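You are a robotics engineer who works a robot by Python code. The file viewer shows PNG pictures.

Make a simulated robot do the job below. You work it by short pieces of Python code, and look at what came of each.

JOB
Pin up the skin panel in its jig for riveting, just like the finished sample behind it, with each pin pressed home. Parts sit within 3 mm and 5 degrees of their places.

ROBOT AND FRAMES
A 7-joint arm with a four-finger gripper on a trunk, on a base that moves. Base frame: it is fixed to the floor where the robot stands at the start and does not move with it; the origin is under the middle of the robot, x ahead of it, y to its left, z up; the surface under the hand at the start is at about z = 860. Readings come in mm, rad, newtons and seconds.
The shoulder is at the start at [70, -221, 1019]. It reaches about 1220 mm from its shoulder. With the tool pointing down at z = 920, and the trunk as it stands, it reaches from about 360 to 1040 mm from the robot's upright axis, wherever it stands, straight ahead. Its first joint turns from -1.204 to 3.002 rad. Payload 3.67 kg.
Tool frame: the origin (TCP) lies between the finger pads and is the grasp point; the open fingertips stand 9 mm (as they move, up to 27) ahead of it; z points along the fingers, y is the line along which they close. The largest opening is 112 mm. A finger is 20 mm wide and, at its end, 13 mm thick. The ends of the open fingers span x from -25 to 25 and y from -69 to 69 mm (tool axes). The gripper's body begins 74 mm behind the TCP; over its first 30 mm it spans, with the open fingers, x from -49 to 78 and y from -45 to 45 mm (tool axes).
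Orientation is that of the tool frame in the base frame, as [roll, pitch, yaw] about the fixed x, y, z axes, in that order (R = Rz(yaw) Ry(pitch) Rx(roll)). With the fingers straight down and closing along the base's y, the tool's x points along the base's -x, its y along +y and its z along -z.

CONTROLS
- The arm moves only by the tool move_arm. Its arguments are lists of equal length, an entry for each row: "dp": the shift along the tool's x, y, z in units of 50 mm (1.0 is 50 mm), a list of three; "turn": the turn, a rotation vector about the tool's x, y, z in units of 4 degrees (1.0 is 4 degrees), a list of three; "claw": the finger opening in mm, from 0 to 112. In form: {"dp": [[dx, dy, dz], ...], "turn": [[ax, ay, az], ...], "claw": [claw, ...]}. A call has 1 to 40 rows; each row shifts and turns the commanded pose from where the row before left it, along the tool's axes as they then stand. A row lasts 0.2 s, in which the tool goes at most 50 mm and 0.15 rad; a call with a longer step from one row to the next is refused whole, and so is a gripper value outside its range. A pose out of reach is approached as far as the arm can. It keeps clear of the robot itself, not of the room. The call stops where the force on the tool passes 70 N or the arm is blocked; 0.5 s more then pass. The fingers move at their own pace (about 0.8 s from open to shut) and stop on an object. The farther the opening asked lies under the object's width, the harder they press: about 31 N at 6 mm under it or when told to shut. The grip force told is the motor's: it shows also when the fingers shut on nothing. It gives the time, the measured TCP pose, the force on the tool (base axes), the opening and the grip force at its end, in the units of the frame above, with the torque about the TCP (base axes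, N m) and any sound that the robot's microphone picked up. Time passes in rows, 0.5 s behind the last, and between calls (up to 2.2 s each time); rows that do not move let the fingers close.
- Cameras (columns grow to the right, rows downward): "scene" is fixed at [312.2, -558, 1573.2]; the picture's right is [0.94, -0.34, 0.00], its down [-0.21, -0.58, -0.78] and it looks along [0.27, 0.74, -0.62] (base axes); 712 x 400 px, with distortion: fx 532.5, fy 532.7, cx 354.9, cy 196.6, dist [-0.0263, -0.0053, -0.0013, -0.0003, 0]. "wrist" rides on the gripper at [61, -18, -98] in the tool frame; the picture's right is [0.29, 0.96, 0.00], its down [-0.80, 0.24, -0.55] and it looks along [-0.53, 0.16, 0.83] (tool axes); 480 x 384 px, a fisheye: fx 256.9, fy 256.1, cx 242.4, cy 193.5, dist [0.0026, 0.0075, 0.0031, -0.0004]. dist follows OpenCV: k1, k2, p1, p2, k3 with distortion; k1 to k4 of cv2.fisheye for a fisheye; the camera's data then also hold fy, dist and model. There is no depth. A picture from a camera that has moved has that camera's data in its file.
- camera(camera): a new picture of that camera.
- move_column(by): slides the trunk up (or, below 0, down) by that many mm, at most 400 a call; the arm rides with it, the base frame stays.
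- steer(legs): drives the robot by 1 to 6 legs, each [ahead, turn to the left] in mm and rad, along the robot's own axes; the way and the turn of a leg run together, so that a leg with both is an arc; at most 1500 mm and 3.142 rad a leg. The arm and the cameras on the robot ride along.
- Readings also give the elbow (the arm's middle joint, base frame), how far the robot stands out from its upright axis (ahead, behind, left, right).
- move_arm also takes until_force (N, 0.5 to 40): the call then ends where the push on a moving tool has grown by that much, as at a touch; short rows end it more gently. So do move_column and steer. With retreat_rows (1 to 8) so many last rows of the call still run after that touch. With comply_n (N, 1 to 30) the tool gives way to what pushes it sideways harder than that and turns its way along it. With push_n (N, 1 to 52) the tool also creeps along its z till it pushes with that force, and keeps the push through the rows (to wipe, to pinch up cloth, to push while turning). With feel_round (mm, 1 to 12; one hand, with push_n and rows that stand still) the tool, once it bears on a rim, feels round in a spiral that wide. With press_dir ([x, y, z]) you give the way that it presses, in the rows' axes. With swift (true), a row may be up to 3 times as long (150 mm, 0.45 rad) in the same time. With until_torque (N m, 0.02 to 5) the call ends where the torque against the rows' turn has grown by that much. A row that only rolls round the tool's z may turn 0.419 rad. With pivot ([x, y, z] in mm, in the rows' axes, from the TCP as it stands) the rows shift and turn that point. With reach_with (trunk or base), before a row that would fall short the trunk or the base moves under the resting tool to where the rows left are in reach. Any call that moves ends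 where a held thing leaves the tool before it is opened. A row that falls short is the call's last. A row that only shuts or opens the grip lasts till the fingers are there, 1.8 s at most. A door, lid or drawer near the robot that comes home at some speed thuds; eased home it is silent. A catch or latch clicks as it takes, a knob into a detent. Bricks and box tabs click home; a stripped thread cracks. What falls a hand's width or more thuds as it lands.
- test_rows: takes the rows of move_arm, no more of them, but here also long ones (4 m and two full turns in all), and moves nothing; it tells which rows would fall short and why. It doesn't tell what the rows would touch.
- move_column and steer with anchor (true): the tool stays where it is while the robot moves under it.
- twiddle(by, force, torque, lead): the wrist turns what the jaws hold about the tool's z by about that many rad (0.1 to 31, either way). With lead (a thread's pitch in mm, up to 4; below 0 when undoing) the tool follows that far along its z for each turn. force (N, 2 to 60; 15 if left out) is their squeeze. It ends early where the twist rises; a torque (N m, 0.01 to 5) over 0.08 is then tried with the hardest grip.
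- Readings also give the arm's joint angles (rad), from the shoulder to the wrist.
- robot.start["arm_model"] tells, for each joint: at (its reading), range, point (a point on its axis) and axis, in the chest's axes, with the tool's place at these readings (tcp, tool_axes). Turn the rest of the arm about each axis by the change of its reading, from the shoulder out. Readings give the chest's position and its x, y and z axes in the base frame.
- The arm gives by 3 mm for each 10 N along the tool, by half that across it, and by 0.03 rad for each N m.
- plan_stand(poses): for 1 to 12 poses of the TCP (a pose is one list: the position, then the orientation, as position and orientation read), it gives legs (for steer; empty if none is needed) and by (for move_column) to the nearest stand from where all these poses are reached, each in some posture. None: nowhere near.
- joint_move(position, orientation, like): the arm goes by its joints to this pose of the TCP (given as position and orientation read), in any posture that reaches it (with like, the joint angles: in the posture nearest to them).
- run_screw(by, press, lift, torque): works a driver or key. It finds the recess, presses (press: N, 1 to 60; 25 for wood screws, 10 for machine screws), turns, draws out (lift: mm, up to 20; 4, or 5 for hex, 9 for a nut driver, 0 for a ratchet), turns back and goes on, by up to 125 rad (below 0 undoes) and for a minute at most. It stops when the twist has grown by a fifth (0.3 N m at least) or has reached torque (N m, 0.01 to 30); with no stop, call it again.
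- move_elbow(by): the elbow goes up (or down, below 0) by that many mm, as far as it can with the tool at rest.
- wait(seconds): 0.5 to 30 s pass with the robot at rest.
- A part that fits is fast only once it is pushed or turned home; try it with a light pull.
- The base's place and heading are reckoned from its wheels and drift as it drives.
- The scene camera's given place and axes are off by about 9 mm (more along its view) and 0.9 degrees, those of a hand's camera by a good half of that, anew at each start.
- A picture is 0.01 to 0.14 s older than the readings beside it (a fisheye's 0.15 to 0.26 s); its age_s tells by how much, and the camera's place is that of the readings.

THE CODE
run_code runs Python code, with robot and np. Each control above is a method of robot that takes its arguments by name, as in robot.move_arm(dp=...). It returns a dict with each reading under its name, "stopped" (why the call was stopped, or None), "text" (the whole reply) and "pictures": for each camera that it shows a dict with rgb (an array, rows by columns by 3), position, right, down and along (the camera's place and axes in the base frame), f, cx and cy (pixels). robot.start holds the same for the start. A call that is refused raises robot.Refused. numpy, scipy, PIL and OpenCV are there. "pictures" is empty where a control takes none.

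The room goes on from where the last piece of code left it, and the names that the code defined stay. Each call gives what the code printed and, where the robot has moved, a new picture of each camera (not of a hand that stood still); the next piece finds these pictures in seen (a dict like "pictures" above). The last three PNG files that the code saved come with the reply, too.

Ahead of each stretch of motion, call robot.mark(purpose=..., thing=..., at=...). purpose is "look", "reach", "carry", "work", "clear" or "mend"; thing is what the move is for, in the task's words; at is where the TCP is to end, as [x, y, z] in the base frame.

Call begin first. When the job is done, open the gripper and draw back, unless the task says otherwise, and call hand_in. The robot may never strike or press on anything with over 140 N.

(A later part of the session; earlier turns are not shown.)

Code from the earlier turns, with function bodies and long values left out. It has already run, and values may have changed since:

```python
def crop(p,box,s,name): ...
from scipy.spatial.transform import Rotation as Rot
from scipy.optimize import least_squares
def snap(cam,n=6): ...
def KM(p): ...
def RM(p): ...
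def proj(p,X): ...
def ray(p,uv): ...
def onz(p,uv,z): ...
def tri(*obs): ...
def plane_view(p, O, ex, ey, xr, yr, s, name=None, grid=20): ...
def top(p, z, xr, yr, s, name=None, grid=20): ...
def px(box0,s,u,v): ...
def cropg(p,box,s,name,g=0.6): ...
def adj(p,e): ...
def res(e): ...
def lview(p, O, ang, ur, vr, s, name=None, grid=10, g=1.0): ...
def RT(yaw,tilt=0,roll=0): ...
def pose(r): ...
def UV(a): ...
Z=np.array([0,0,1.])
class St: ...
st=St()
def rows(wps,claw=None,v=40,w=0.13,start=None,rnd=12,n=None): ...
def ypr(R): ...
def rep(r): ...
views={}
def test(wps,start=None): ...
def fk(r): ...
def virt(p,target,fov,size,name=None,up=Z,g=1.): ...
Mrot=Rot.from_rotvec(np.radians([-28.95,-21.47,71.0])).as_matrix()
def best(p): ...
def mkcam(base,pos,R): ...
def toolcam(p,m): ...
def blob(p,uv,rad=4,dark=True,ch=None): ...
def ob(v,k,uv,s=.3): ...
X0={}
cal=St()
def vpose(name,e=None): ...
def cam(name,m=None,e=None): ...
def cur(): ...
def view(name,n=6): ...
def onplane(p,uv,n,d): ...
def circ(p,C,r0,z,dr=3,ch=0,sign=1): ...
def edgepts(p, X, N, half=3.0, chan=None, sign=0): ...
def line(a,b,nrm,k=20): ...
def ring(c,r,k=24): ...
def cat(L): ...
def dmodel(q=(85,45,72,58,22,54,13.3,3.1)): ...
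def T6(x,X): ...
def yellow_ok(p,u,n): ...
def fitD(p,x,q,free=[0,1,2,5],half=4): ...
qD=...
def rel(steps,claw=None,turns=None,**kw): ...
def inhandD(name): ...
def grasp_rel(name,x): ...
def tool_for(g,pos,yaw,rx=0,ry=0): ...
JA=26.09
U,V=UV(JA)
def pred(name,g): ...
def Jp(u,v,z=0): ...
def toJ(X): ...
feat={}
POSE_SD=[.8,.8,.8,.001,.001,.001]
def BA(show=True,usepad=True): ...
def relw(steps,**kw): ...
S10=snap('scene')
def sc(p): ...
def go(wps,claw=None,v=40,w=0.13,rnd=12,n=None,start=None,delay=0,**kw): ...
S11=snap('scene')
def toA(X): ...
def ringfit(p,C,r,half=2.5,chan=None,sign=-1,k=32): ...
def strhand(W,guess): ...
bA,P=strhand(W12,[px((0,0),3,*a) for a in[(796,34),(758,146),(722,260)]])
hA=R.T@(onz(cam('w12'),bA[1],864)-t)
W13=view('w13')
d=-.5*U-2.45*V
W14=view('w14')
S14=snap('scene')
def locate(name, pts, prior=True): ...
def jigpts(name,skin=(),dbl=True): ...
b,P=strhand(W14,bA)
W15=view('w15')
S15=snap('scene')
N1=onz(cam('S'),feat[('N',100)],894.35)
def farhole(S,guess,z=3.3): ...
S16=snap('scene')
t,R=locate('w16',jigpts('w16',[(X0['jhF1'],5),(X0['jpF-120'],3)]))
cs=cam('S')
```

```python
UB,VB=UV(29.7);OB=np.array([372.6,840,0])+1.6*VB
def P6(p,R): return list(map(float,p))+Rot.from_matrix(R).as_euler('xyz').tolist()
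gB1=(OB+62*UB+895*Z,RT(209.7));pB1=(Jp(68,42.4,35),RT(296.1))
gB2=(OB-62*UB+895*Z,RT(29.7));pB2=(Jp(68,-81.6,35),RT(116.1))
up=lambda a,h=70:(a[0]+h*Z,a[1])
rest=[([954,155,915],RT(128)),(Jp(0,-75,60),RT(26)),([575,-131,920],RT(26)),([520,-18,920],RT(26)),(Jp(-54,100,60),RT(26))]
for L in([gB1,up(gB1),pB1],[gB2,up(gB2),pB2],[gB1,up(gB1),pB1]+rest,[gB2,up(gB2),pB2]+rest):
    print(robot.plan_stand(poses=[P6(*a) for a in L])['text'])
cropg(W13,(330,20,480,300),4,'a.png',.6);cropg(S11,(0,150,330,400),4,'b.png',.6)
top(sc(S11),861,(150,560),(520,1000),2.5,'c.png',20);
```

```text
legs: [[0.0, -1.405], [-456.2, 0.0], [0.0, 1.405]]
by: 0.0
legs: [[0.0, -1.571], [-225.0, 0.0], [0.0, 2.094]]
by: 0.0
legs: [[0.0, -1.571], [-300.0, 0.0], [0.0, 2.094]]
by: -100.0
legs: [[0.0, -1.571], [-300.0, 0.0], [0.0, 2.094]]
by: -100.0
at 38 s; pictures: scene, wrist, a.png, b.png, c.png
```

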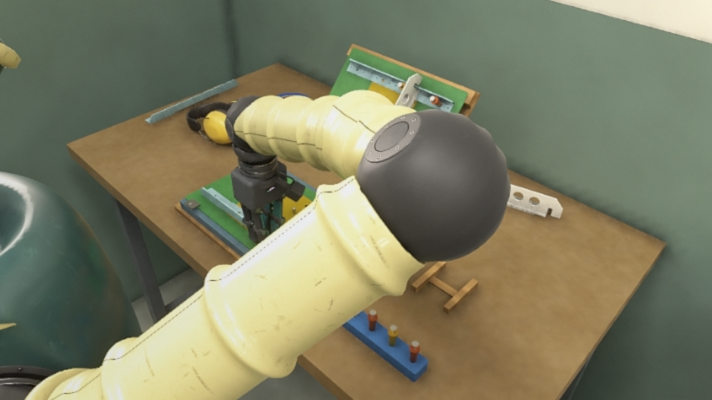

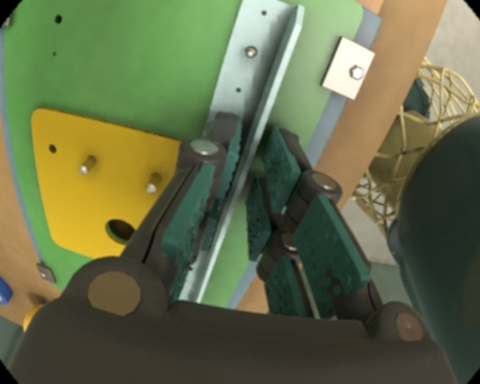

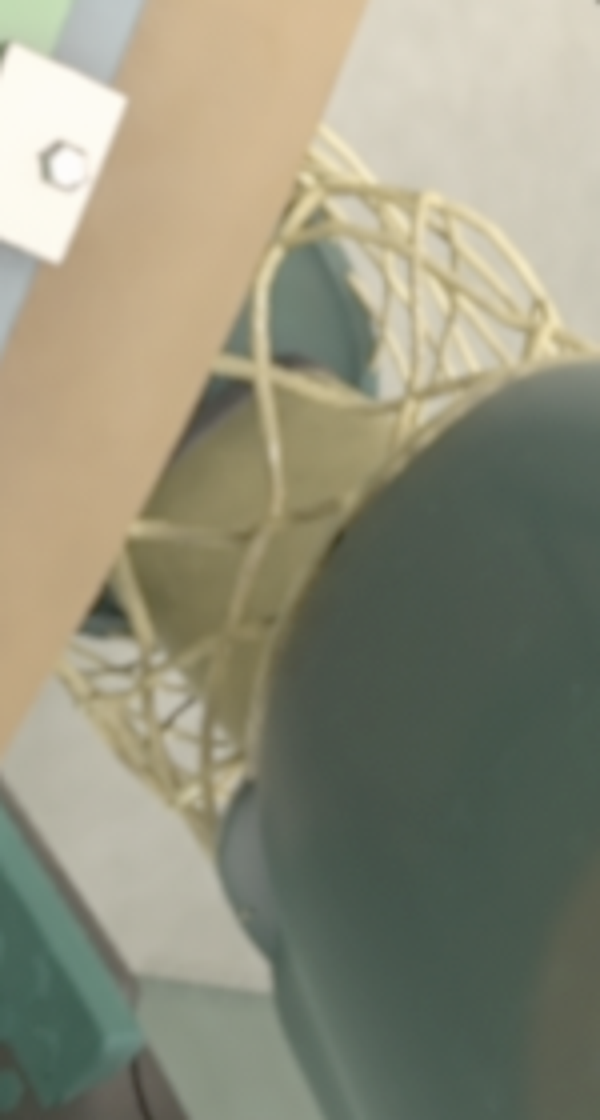

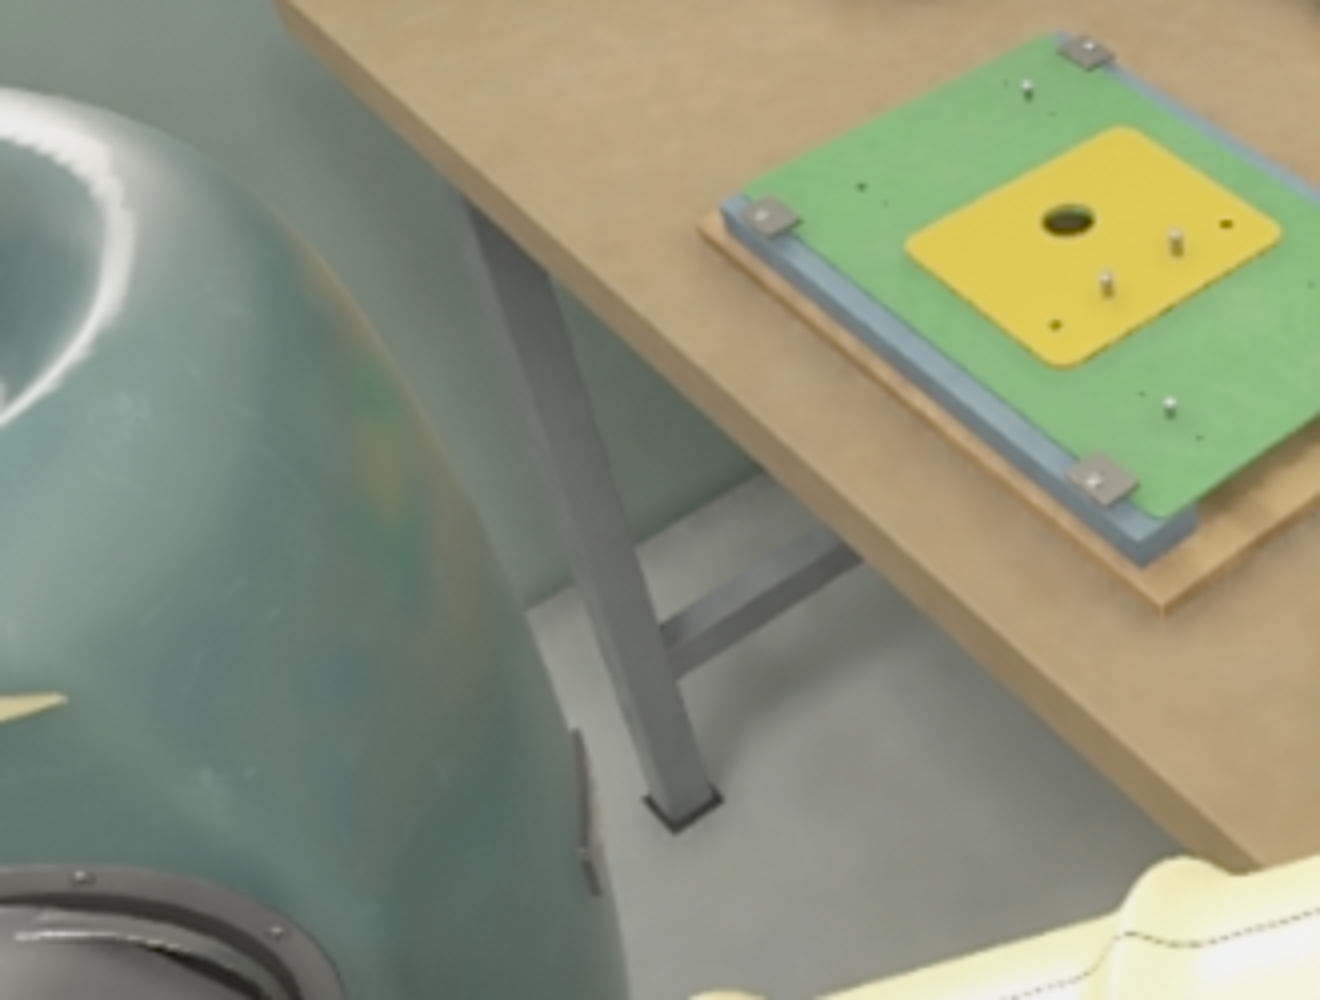

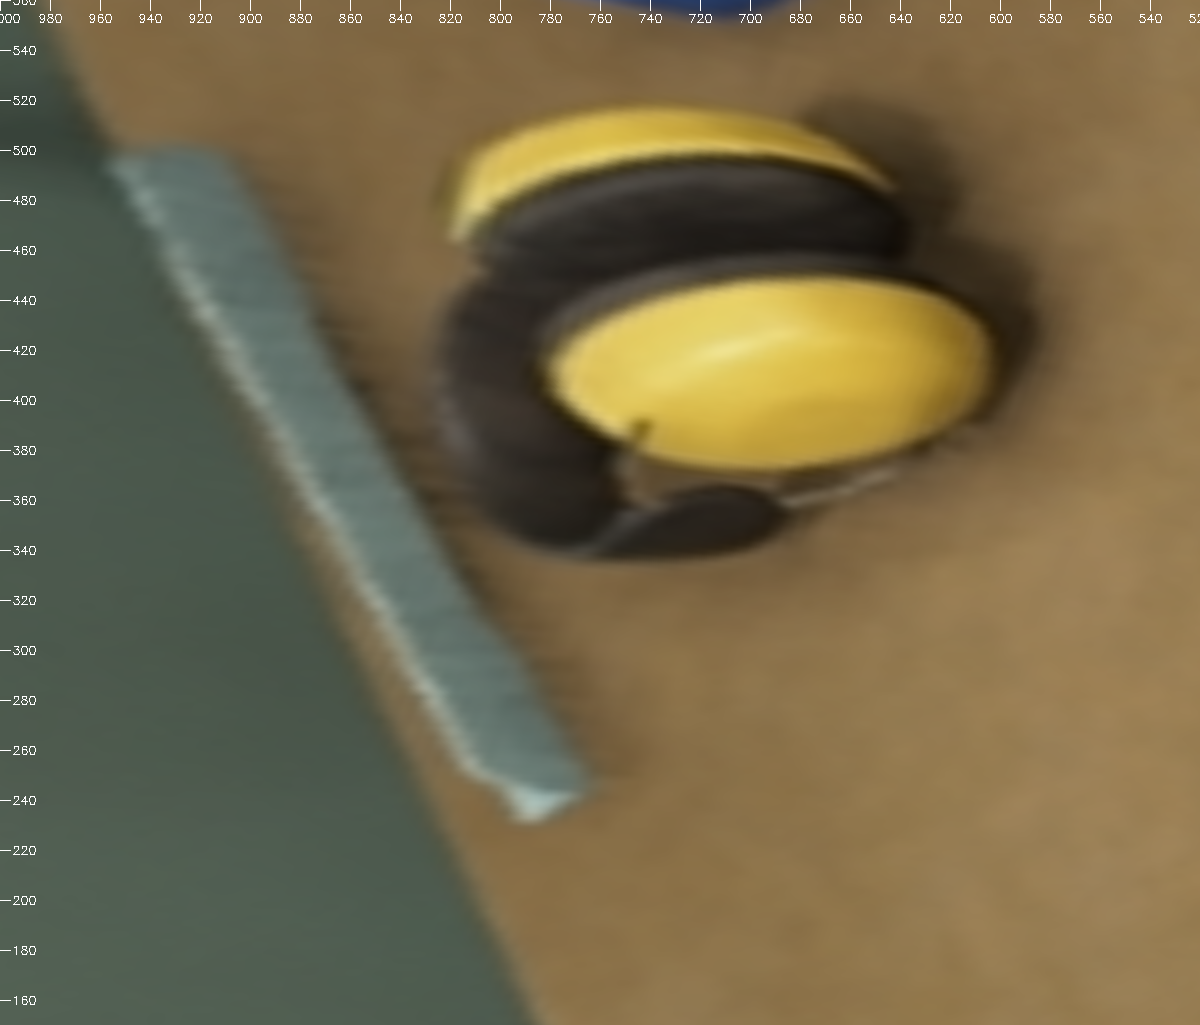

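```python
print('leg',onz(cam('S'),(170,355),0))
t,R=st.cmd
M=np.array([425,400,1015.]);RM_=RT(85)
test([(t+45*Z,R),(M,RM_)])
GB=OB+895.3*Z;RB=RT(29.7)
robot.mark(purpose='reach',thing='back stringer',at=GB.tolist())
r=go([(t+55*Z,R),(M,RM_)],claw=24,delay=3)
if r['stopped'] is None:
    r=robot.steer(legs=[[0,0.98]],anchor=True);st.r=r;rep(r);print(r['robot x, y, heading'],r['elbow'],r['joint angles'],r['chest position']);st.cmd=cur()
    test([(GB+120*Z,RB),(GB,RB),(GB+120*Z,RB),(Jp(68,-19.6,120),RT(116.1)),(Jp(68,-19.6,35),RT(116.1))])
```

```text
leg [119.34 699.57   0.  ]
every row is in reach
pos [ 424.1  398.2 1014.6] ytr [85.    0.06 -0.03] F [0.4, -0.8, 0.9] T [0.0, 0.0, 0.03] w 24.2 g 0.0 stop None
    joints allow a turn about the tool's z of: [0.524, -3.316]
   rows 9 est [ 423.69  399.13 1015.04] [85.07  0.04  0.01] minus aim [-1.31 -0.87  0.04] [ 0.04 -0.01  0.07] elbow [431.2, -65.4, 1364.1] q [2.353, -0.236, 1.388, 1.609, -0.782, -1.248, 0.15]
pos [ 428.2  396.8 1015.4] ytr [84.43  0.17  0.21] F [-1.1, -0.6, 0.6] T [0.0, 0.02, -0.01] w 24.2 g 0.1 stop None
[3.8, -0.1, 0.97] [598.9, -30.2, 1376.6] [2.601, 0.649, 0.831, 2.128, -0.89, -1.23, 0.552] [0.5, 0.3, 1017.7]
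every row is in reach
at 50 s; pictures: scene, wrist
```

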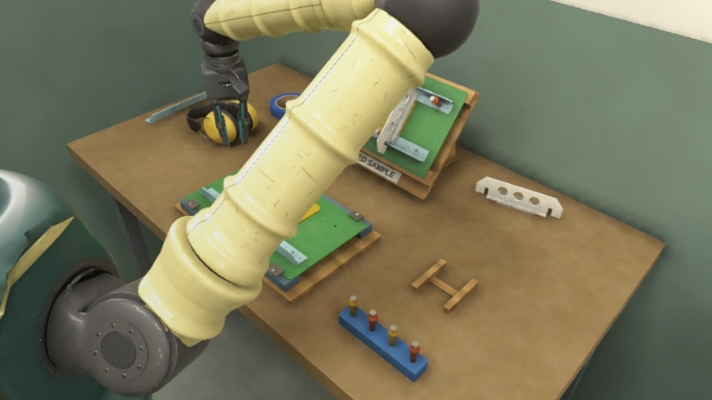

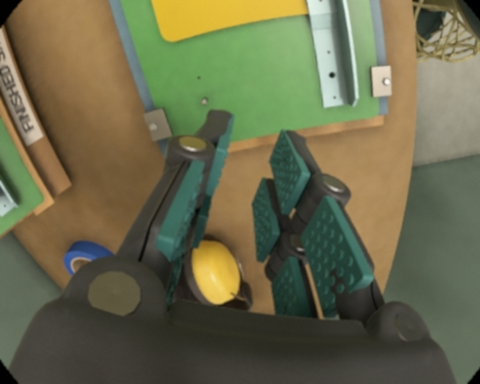

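```python
W17=view('w17');S17=snap('scene');print(st.r['chest axes'],ypr(fk(st.r)[1]),ypr(RM(W17)@Mrot.T))
lview(cam('w17'),Jp(0,0,3),JA,(-120,120),(0,160),5,'a.png',10);
top(cam('w17'),900,(200,650),(450,900),2,'b.png',50);
```

```text
w17 best [ 427.34  397.12 1015.74] [84.44  0.24  0.22] read [ 428.2  396.8 1015.4] fk [ 426.02  397.   1015.73] cam [ 427.81  397.56 1016.08]
[[0.563, 0.8264, -0.0002], [-0.8264, 0.563, 0.0003], [0.0004, 0.0, 1.0]] [84.45  0.35  0.17] [84.45  0.19  0.29]
at 50 s; pictures: a.png, b.png
```

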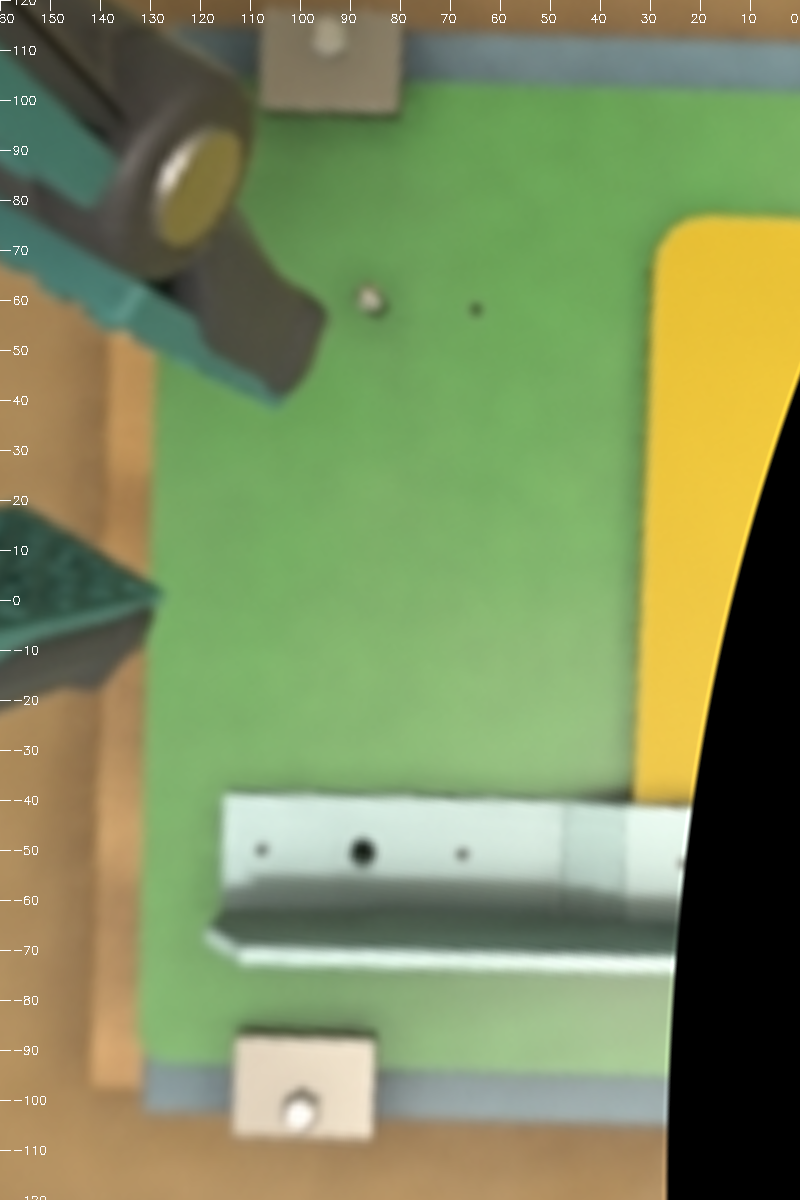

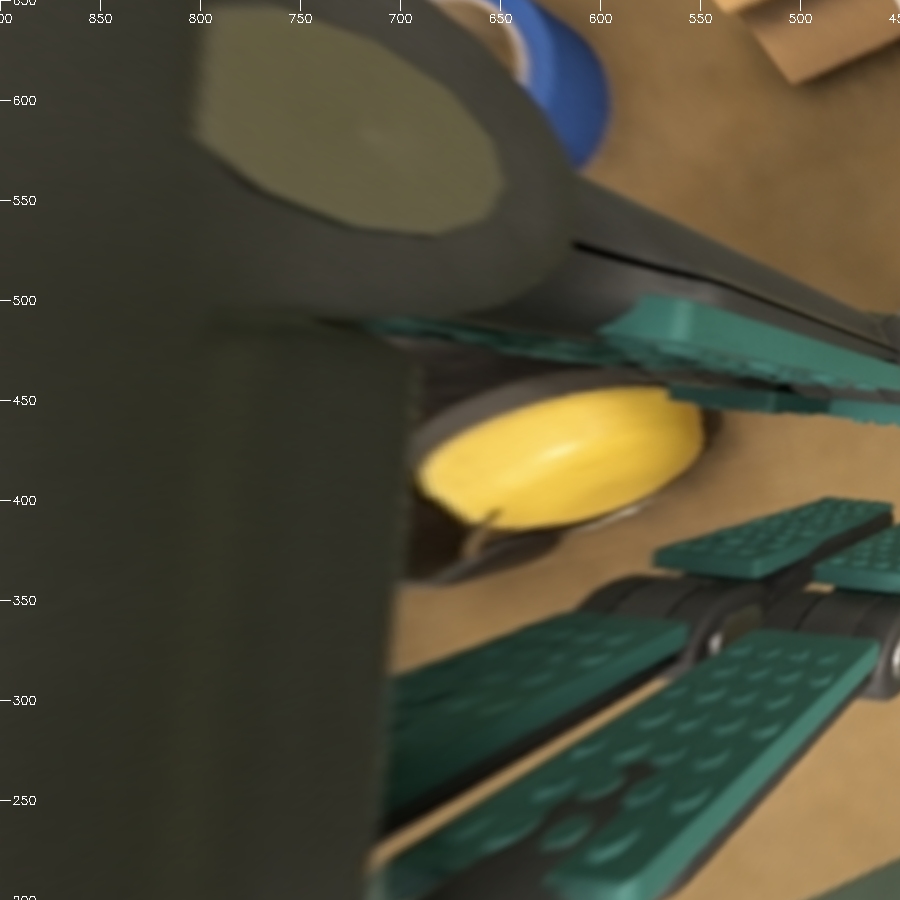

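```python
st.odo=np.zeros(3)
def odo(t,R,o=None):
    o=st.odo if o is None else o;Q=Rot.from_euler('z',o[2],degrees=True).as_matrix();return Q@t+[o[0],o[1],0],Q@R
_best=best
def best(p): return odo(*_best(p))
def cur():
    f,R=fk(st.r);p,R2=pose(st.r); return odo((f+p)/2,Rot.from_matrix([R,R2]).mean().as_matrix())
def fit_odo(name,pts):
    p=views[name];b=_best(p);X=np.array([a[0] for a in pts]);u=np.array([a[1] for a in pts]);sd=np.array([a[2] for a in pts])[:,None];o0=st.odo.copy()
    def f(y):
        p['best']=odo(*b,y[:3]);return np.r_[((proj(cam(name,e=y[3:]),X)-u)/sd).ravel(),y[3:]/POSE_SD,(y[:3]-o0)/[6,6,2]]
    s=least_squares(f,np.r_[o0,np.zeros(6)],x_scale=[1,1,.1]+POSE_SD);f(s.x);st.odo=s.x[:3];cal.v[name]=s.x[3:]
    print('odo',st.odo,s.x[3:6],'res',np.linalg.norm(proj(cam(name),X)-u,axis=1))
c=cam('w17')
pts=[(Jp(-53.8,100.3,3),blob(W17,proj(c,Jp(-50.3,87.5,3)),5),.3),(Jp(-53.8,120.2,3),blob(W17,proj(c,Jp(-50,107.6,3)),3),.3),(Jp(-53.8,80.4,3),blob(W17,proj(c,Jp(-50.8,67.6,3)),3),.3),
(Jp(54.2,80.4,-.3),blob(W17,proj(c,Jp(58,64.8,3)),3,ch=1),.3),(Jp(54.1,100.3,10.5),proj(c,Jp(60.3,86.2,3)),.5)]
fit_odo('w17',pts)
st.cmd=vpose('w17')
r=go([(GB+118*Z-20*VB,RB),(GB+55*Z,RB)],rnd=15)
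W18=view('w18');S18=snap('scene');crop(W18,(0,0,480,384),3,'a.png');crop(S18,(110,0,310,160),6,'b.png')
```

```text
odo [-1.86  1.87  1.27] [-0.03  0.03 -1.97] res [0.14 0.23 0.22 0.54 0.5 ]
pos [392.2 831.9 952. ] ytr [28.57 -0.06 -0.26] F [-0.2, -0.3, -0.2] T [0.0, 0.02, 0.02] w 24.2 g 0.1 stop None
    joints allow a turn about the tool's z of: [2.094, -4.363]
   rows 15 est [371.97 842.11 951.7 ] [29.86 -0.06 -0.25] minus aim [0.16 0.72 1.4 ] [0.19 0.17 0.16] elbow [411.3, 357.1, 1258.4] q [2.105, -0.112, 0.75, 0.932, -0.593, -1.33, 1.152]
w18 best [372.08 841.78 952.1 ] [29.87 -0.07 -0.26] read [392.2 831.9 952. ] fk [392.47 831.62 951.39] cam [391.61 831.76 952.91]
at 53 s; pictures: scene, wrist, a.png, b.png
```

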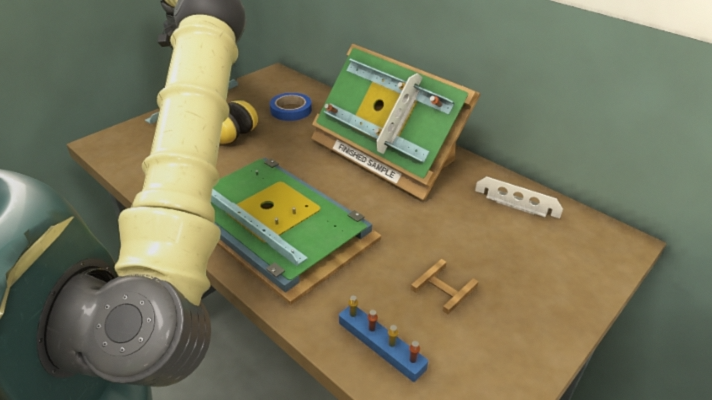

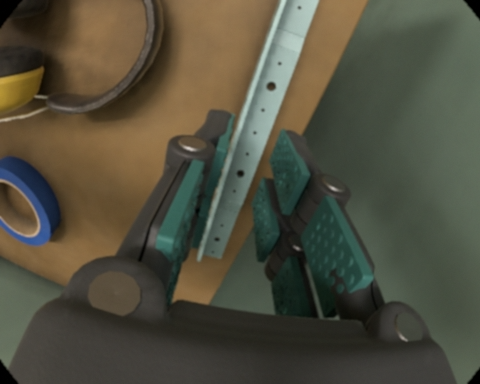

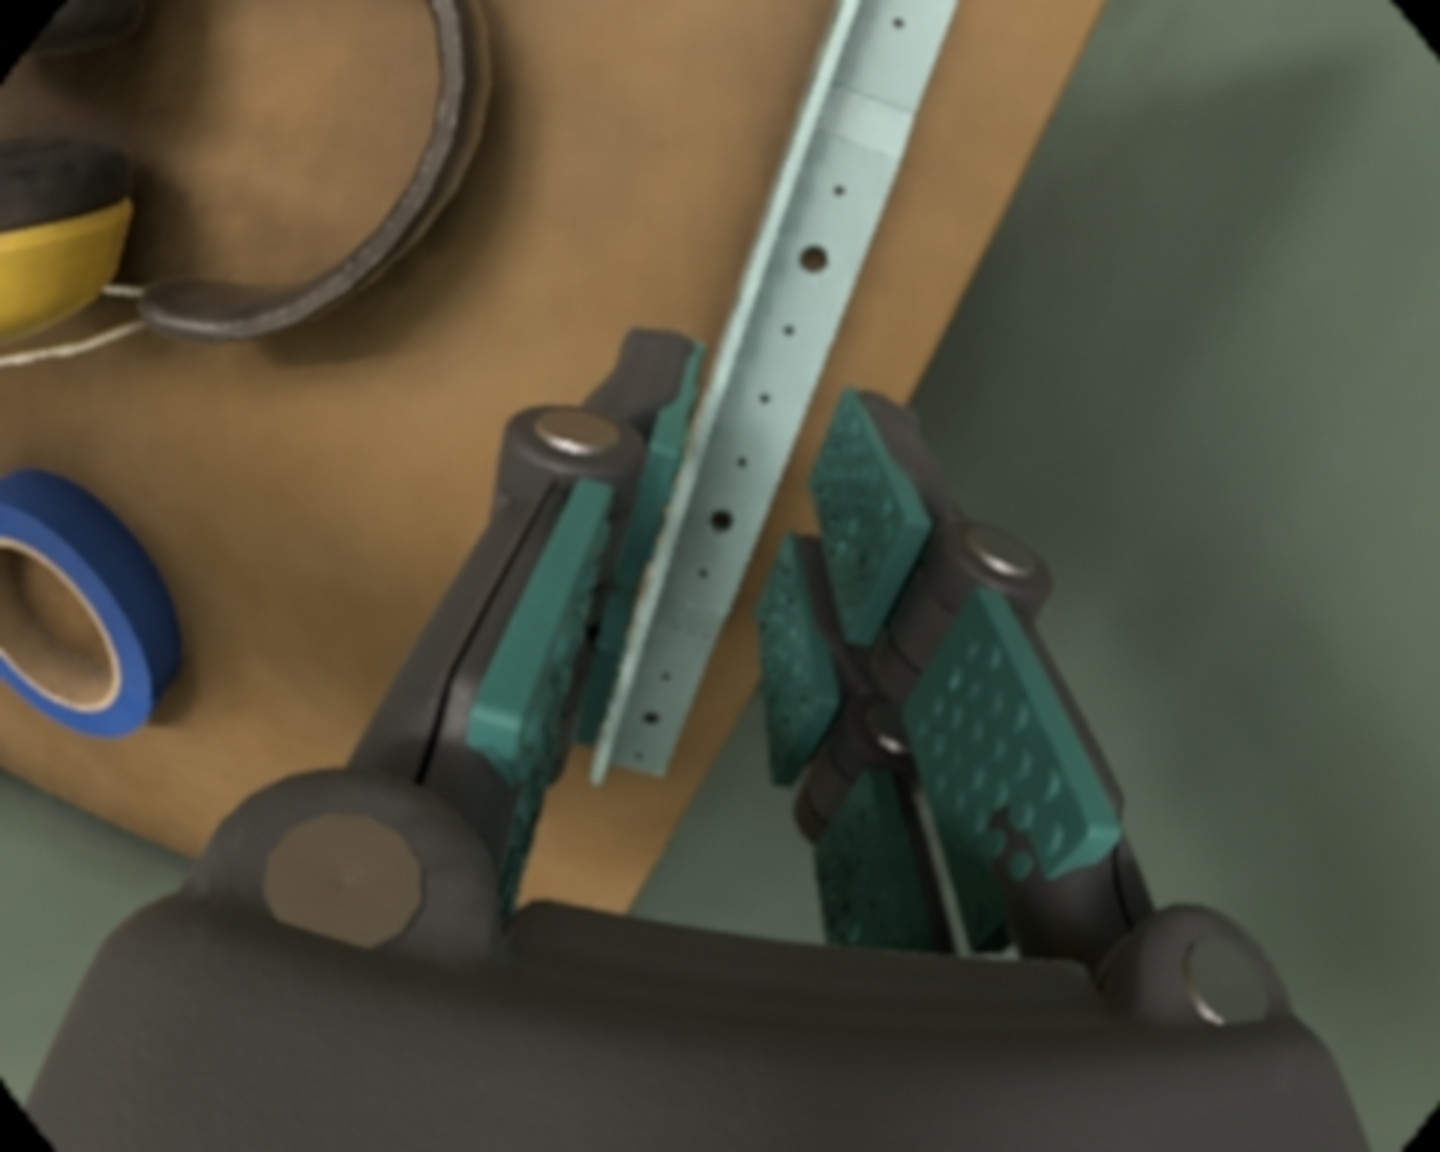

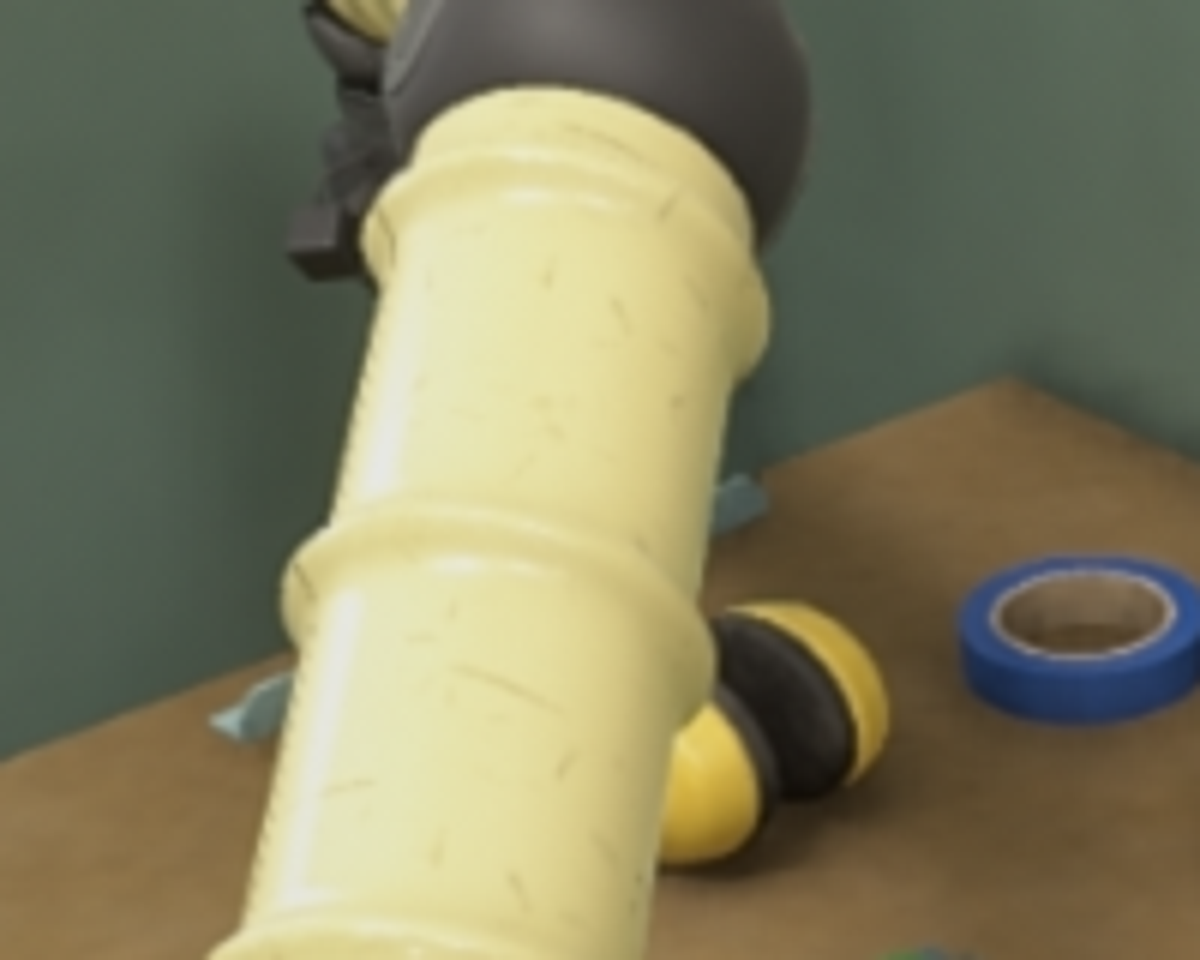

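```python
SM={-100:(898,23),-56:(839,190),-38:(814,259),-19:(789,330),0:(765,399),19:(742,462),38:(721,520),56:(703,573),100:(666,677),120:(651,718),139.8:(638,756)}
uB={k:blob(W18,px((0,0),3,*a),6.5 if abs(k)==38 else 4 if k==120 else 3) for k,a in SM.items()}
c=cam('w18')
def toB(X): d=np.asarray(X)-OB;return np.stack([d@UB,d@VB,d@Z],-1)
for k,u in uB.items(): print(k,toB(onz(c,u,863.5+(3.3 if abs(k)<70 else 0))))
def smodel(ks,j=3.3): return np.array([[k,0,j if abs(k)<70 else 0] for k in ks],float)
def fitS(c,uu,x0,free=[0,1,2,5],j=3.3):
    ks=list(uu);X=smodel(ks,j);u=np.array([uu[k] for k in ks]);x=np.array(x0,float);w=np.array([.4 if abs(k) in(38,120) else 1 for k in ks])[:,None]
    def f(y):
        z=x.copy();z[free]=y;return ((proj(c,T6(z,X))-u)*w).ravel()
    s=least_squares(f,x[free]);x[free]=s.x;return x,np.abs(s.fun).max()
xB,e=fitS(c,uB,np.r_[OB+14*VB+863.5*Z,0,0,29.7]);print(xB,e,toB(xB[:3]),toB(vpose('w18')[0]))
print('web',toB(onz(c,[px((0,0),3,*a) for a in[(846,10),(770,225),(715,395),(650,595),(603,755)]],879.5)))
```

```text
-100 [-96.03   9.2  863.5 ]
-56 [-52.88   9.2  866.8 ]
-38 [-35.51   9.12 866.8 ]
-19 [-16.66   9.23 866.8 ]
0 [  2.02   9.3  866.8 ]
19 [ 20.6    9.28 866.8 ]
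38 [ 38.92   9.42 866.8 ]
56 [ 56.94   9.38 866.8 ]
100 [100.53   9.49 863.5 ]
120 [120.11   9.33 863.5 ]
139.8 [139.74   9.52 863.5 ]
[369.72 851.51 860.16   0.     0.    29.78] 0.2148609809237314 [  3.2    9.82 860.16] [  0.43   0.21 952.1 ]
web [[-91.51  -4.21 879.5 ]
 [-41.28  -4.26 879.5 ]
 [  0.35  -3.89 879.5 ]
 [ 59.78  -4.29 879.5 ]
 [125.97  -3.99 879.5 ]]
at 53 s; pictures: none, as the robot has not moved
```

```python
GB=OB+4*UB-4.3*VB+892.8*Z;RB=RT(29.75)
st.cmd=(st.cmd[0]*.5+.5*vpose('w18')[0],st.cmd[1])
r=go([(GB+25*Z,RB),(GB,RB)],v=20,claw=20,rnd=6)
r=rel([[0,0,0]],claw=0)
W19=view('w19');crop(W19,(120,0,400,330),4,'a.png')
c=cam('w19');print({k:proj(c,T6(xB,smodel([k])))[0] for k in SM})
```

```text
pos [397.8 830.2 893.5] ytr [28.57 -0.06 -0.26] F [0.8, -0.7, -0.2] T [-0.04, -0.01, 0.0] w 19.9 g 0.0 stop None
    joints allow a turn about the tool's z of: [2.094, -4.363]
   rows 5 est [377.61 840.22 893.37] [29.83 -0.04 -0.26] minus aim [0.2  0.59 0.57] [0.2  0.16 0.08] elbow [421.9, 366.4, 1234.3] q [2.058, -0.099, 0.738, 0.979, -0.628, -1.253, 1.171]
pos [398.  830.2 893.4] ytr [28.57 -0.06 -0.26] F [0.2, -0.3, -0.2] T [-0.03, 0.08, 0.0] w 3.1 g 28.1 stop None
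    mean force: [0.29, -0.1, -0.03]
    joints allow a turn about the tool's z of: [2.094, -4.363]
   est [378.03 840.71 893.75] [29.8   0.01 -0.35]
w19 best [377.93 840.52 893.88] [29.84  0.04 -0.33] read [398.  830.2 893.4] fk [398.71 830.26 894.1 ] cam [397.03 830.63 894.15]
{-100: array([334.19, -10.24]), -56: array([306.15,  68.11]), -38: array([293.4 , 100.71]), -19: array([280.4 , 133.49]), 0: array([268.27, 163.68]), 19: array([257.27, 190.74]), 38: array([247.49, 214.55]), 56: array([239.33, 234.26]), 100: array([223.54, 269.25]), 120: array([217.83, 282.94]), 139.8: array([212.9 , 294.69])}
at 55 s; pictures: scene, wrist, a.png
```

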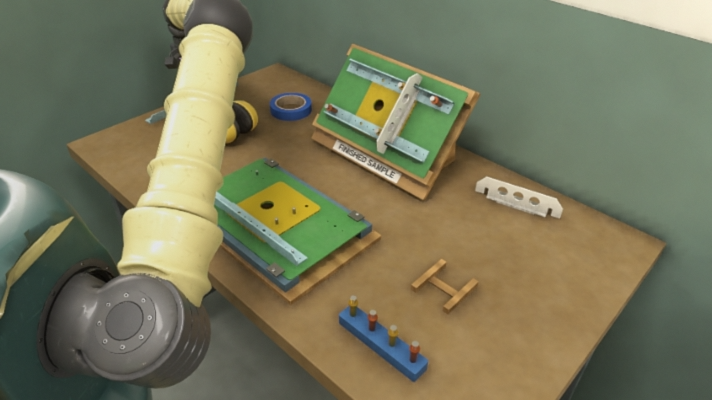

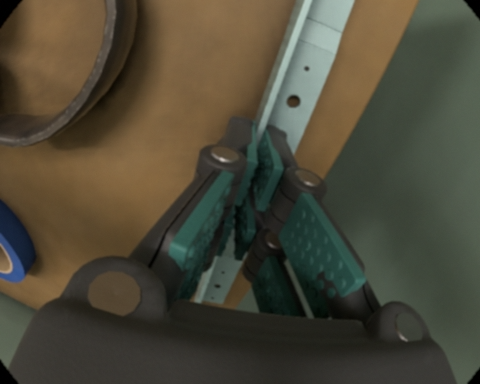

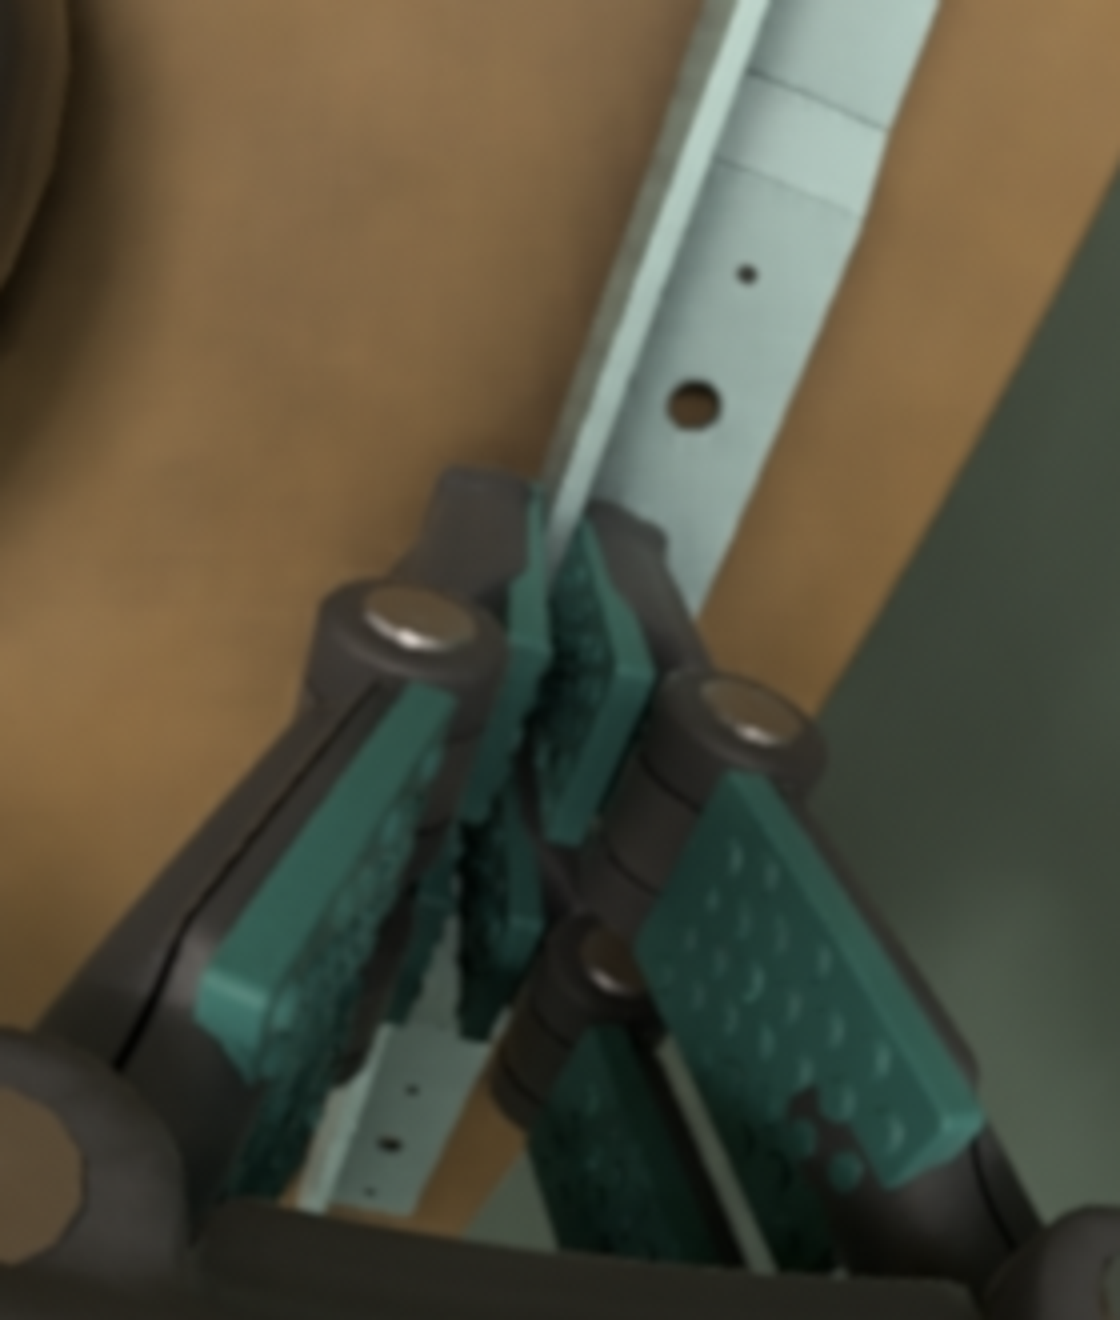

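```python
G19={-56:(747,274),-38:(694,405),100:(412,1090),120:(390,1144),139.8:(370,1192)}
RAD={-56:5,-38:9,100:3,120:5,139.8:2.5}
u19={k:blob(W19,px((120,0),4,*a),RAD[k]) for k,a in G19.items()}
for k in u19: print(k,toB(tri((cam('w18'),uB[k]),(cam('w19'),u19[k]))[0]))
x,e=fitS(cam('w19'),u19,xB);print(x,e)
print(fitS(cam('w19'),u19,xB,[0,1,2,4,5]),fitS(cam('w18'),uB,xB,[0,1,2,4,5]))
for j in(2,2.5,3,3.5,4): print(j,fitS(cam('w19'),u19,xB,j=j),fitS(cam('w18'),uB,xB,j=j))
gB=grasp_rel('w19',x);print(gB)
PF=tool_for(gB,Jp(54.2,-19.6,3+19),JA+90)
robot.mark(purpose='carry',thing='back stringer',at=(PF[0]-19*Z).tolist())
st.cmd=(GB,RB)
r=go([(GB+125*Z,RB),(GB+125*Z-290*V-60*U,RT(82)),(PF[0]+28*Z,PF[1]),PF],v=35,rnd=14)
W20=view('w20');S20=snap('scene');crop(W20,(0,0,480,384),3,'a.png');crop(S20,(160,120,400,310),5,'b.png')
```

```text
-56 [-52.82   9.56 864.51]
-38 [-35.21   9.42 864.86]
100 [ 96.01   8.27 868.86]
120 [114.35   8.16 869.5 ]
139.8 [133.5    8.25 869.38]
[369.94 850.81 863.38   0.     0.    29.85] 0.4023287584040247
(array([369.87, 851.15, 862.14,   0.  ,  -0.57,  29.7 ]), np.float64(0.2584481432484495)) (array([369.71, 851.56, 859.87,   0.  ,  -0.24,  29.75]), np.float64(0.14688439203833922))
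2 (array([369.86, 851.05, 863.36,   0.  ,   0.  ,  29.73]), np.float64(0.2701856398847326)) (array([369.83, 851.67, 860.53,   0.  ,   0.  ,  29.78]), np.float64(0.3031590420667385))
2.5 (array([369.89, 850.96, 863.37,   0.  ,   0.  ,  29.78]), np.float64(0.3206855217240275)) (array([369.79, 851.6 , 860.39,   0.  ,   0.  ,  29.78]), np.float64(0.15949149590923073))
3 (array([369.92, 850.87, 863.38,   0.  ,   0.  ,  29.82]), np.float64(0.37158994315380484)) (array([369.74, 851.54, 860.25,   0.  ,   0.  ,  29.78]), np.float64(0.15376530915136755))
3.5 (array([369.95, 850.78, 863.39,   0.  ,   0.  ,  29.86]), np.float64(0.4229036797926483)) (array([369.7 , 851.48, 860.1 ,   0.  ,   0.  ,  29.78]), np.float64(0.2724631689207513))
4 (array([369.98, 850.68, 863.4 ,   0.  ,   0.  ,  29.91]), np.float64(0.4746315759504398)) (array([369.65, 851.42, 859.96,   0.  ,   0.  ,  29.78]), np.float64(0.41699558779853874))
(array([ 1.83, 12.73, 30.57]), array([[-1.  ,  0.  , -0.  ],
       [ 0.  ,  1.  ,  0.01],
       [ 0.  ,  0.01, -1.  ]]))
pos [522.6 285.3 948.4] ytr [114.8    0.17  -0.38] F [0.2, -0.5, -0.9] T [-0.01, -0.03, 0.01] w 3.1 g 28.2 stop None
    joints allow a turn about the tool's z of: [4.538, -2.967]
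   rows 23 est [514.57 299.53 948.03] [116.06   0.17  -0.33] minus aim [-1.07 -2.12  0.89] [ 0.12  0.06 -0.02] elbow [678.6, -159.8, 1259.6] q [2.604, 1.007, 0.726, 2.272, -1.127, -1.346, -0.04]
w20 best [514.4  299.85 947.89] [116.08   0.19  -0.3 ] read [522.6 285.3 948.4] fk [523.18 287.03 947.67] cam [521.36 286.16 947.6 ]
at 60 s; pictures: scene, wrist, a.png, b.png
```

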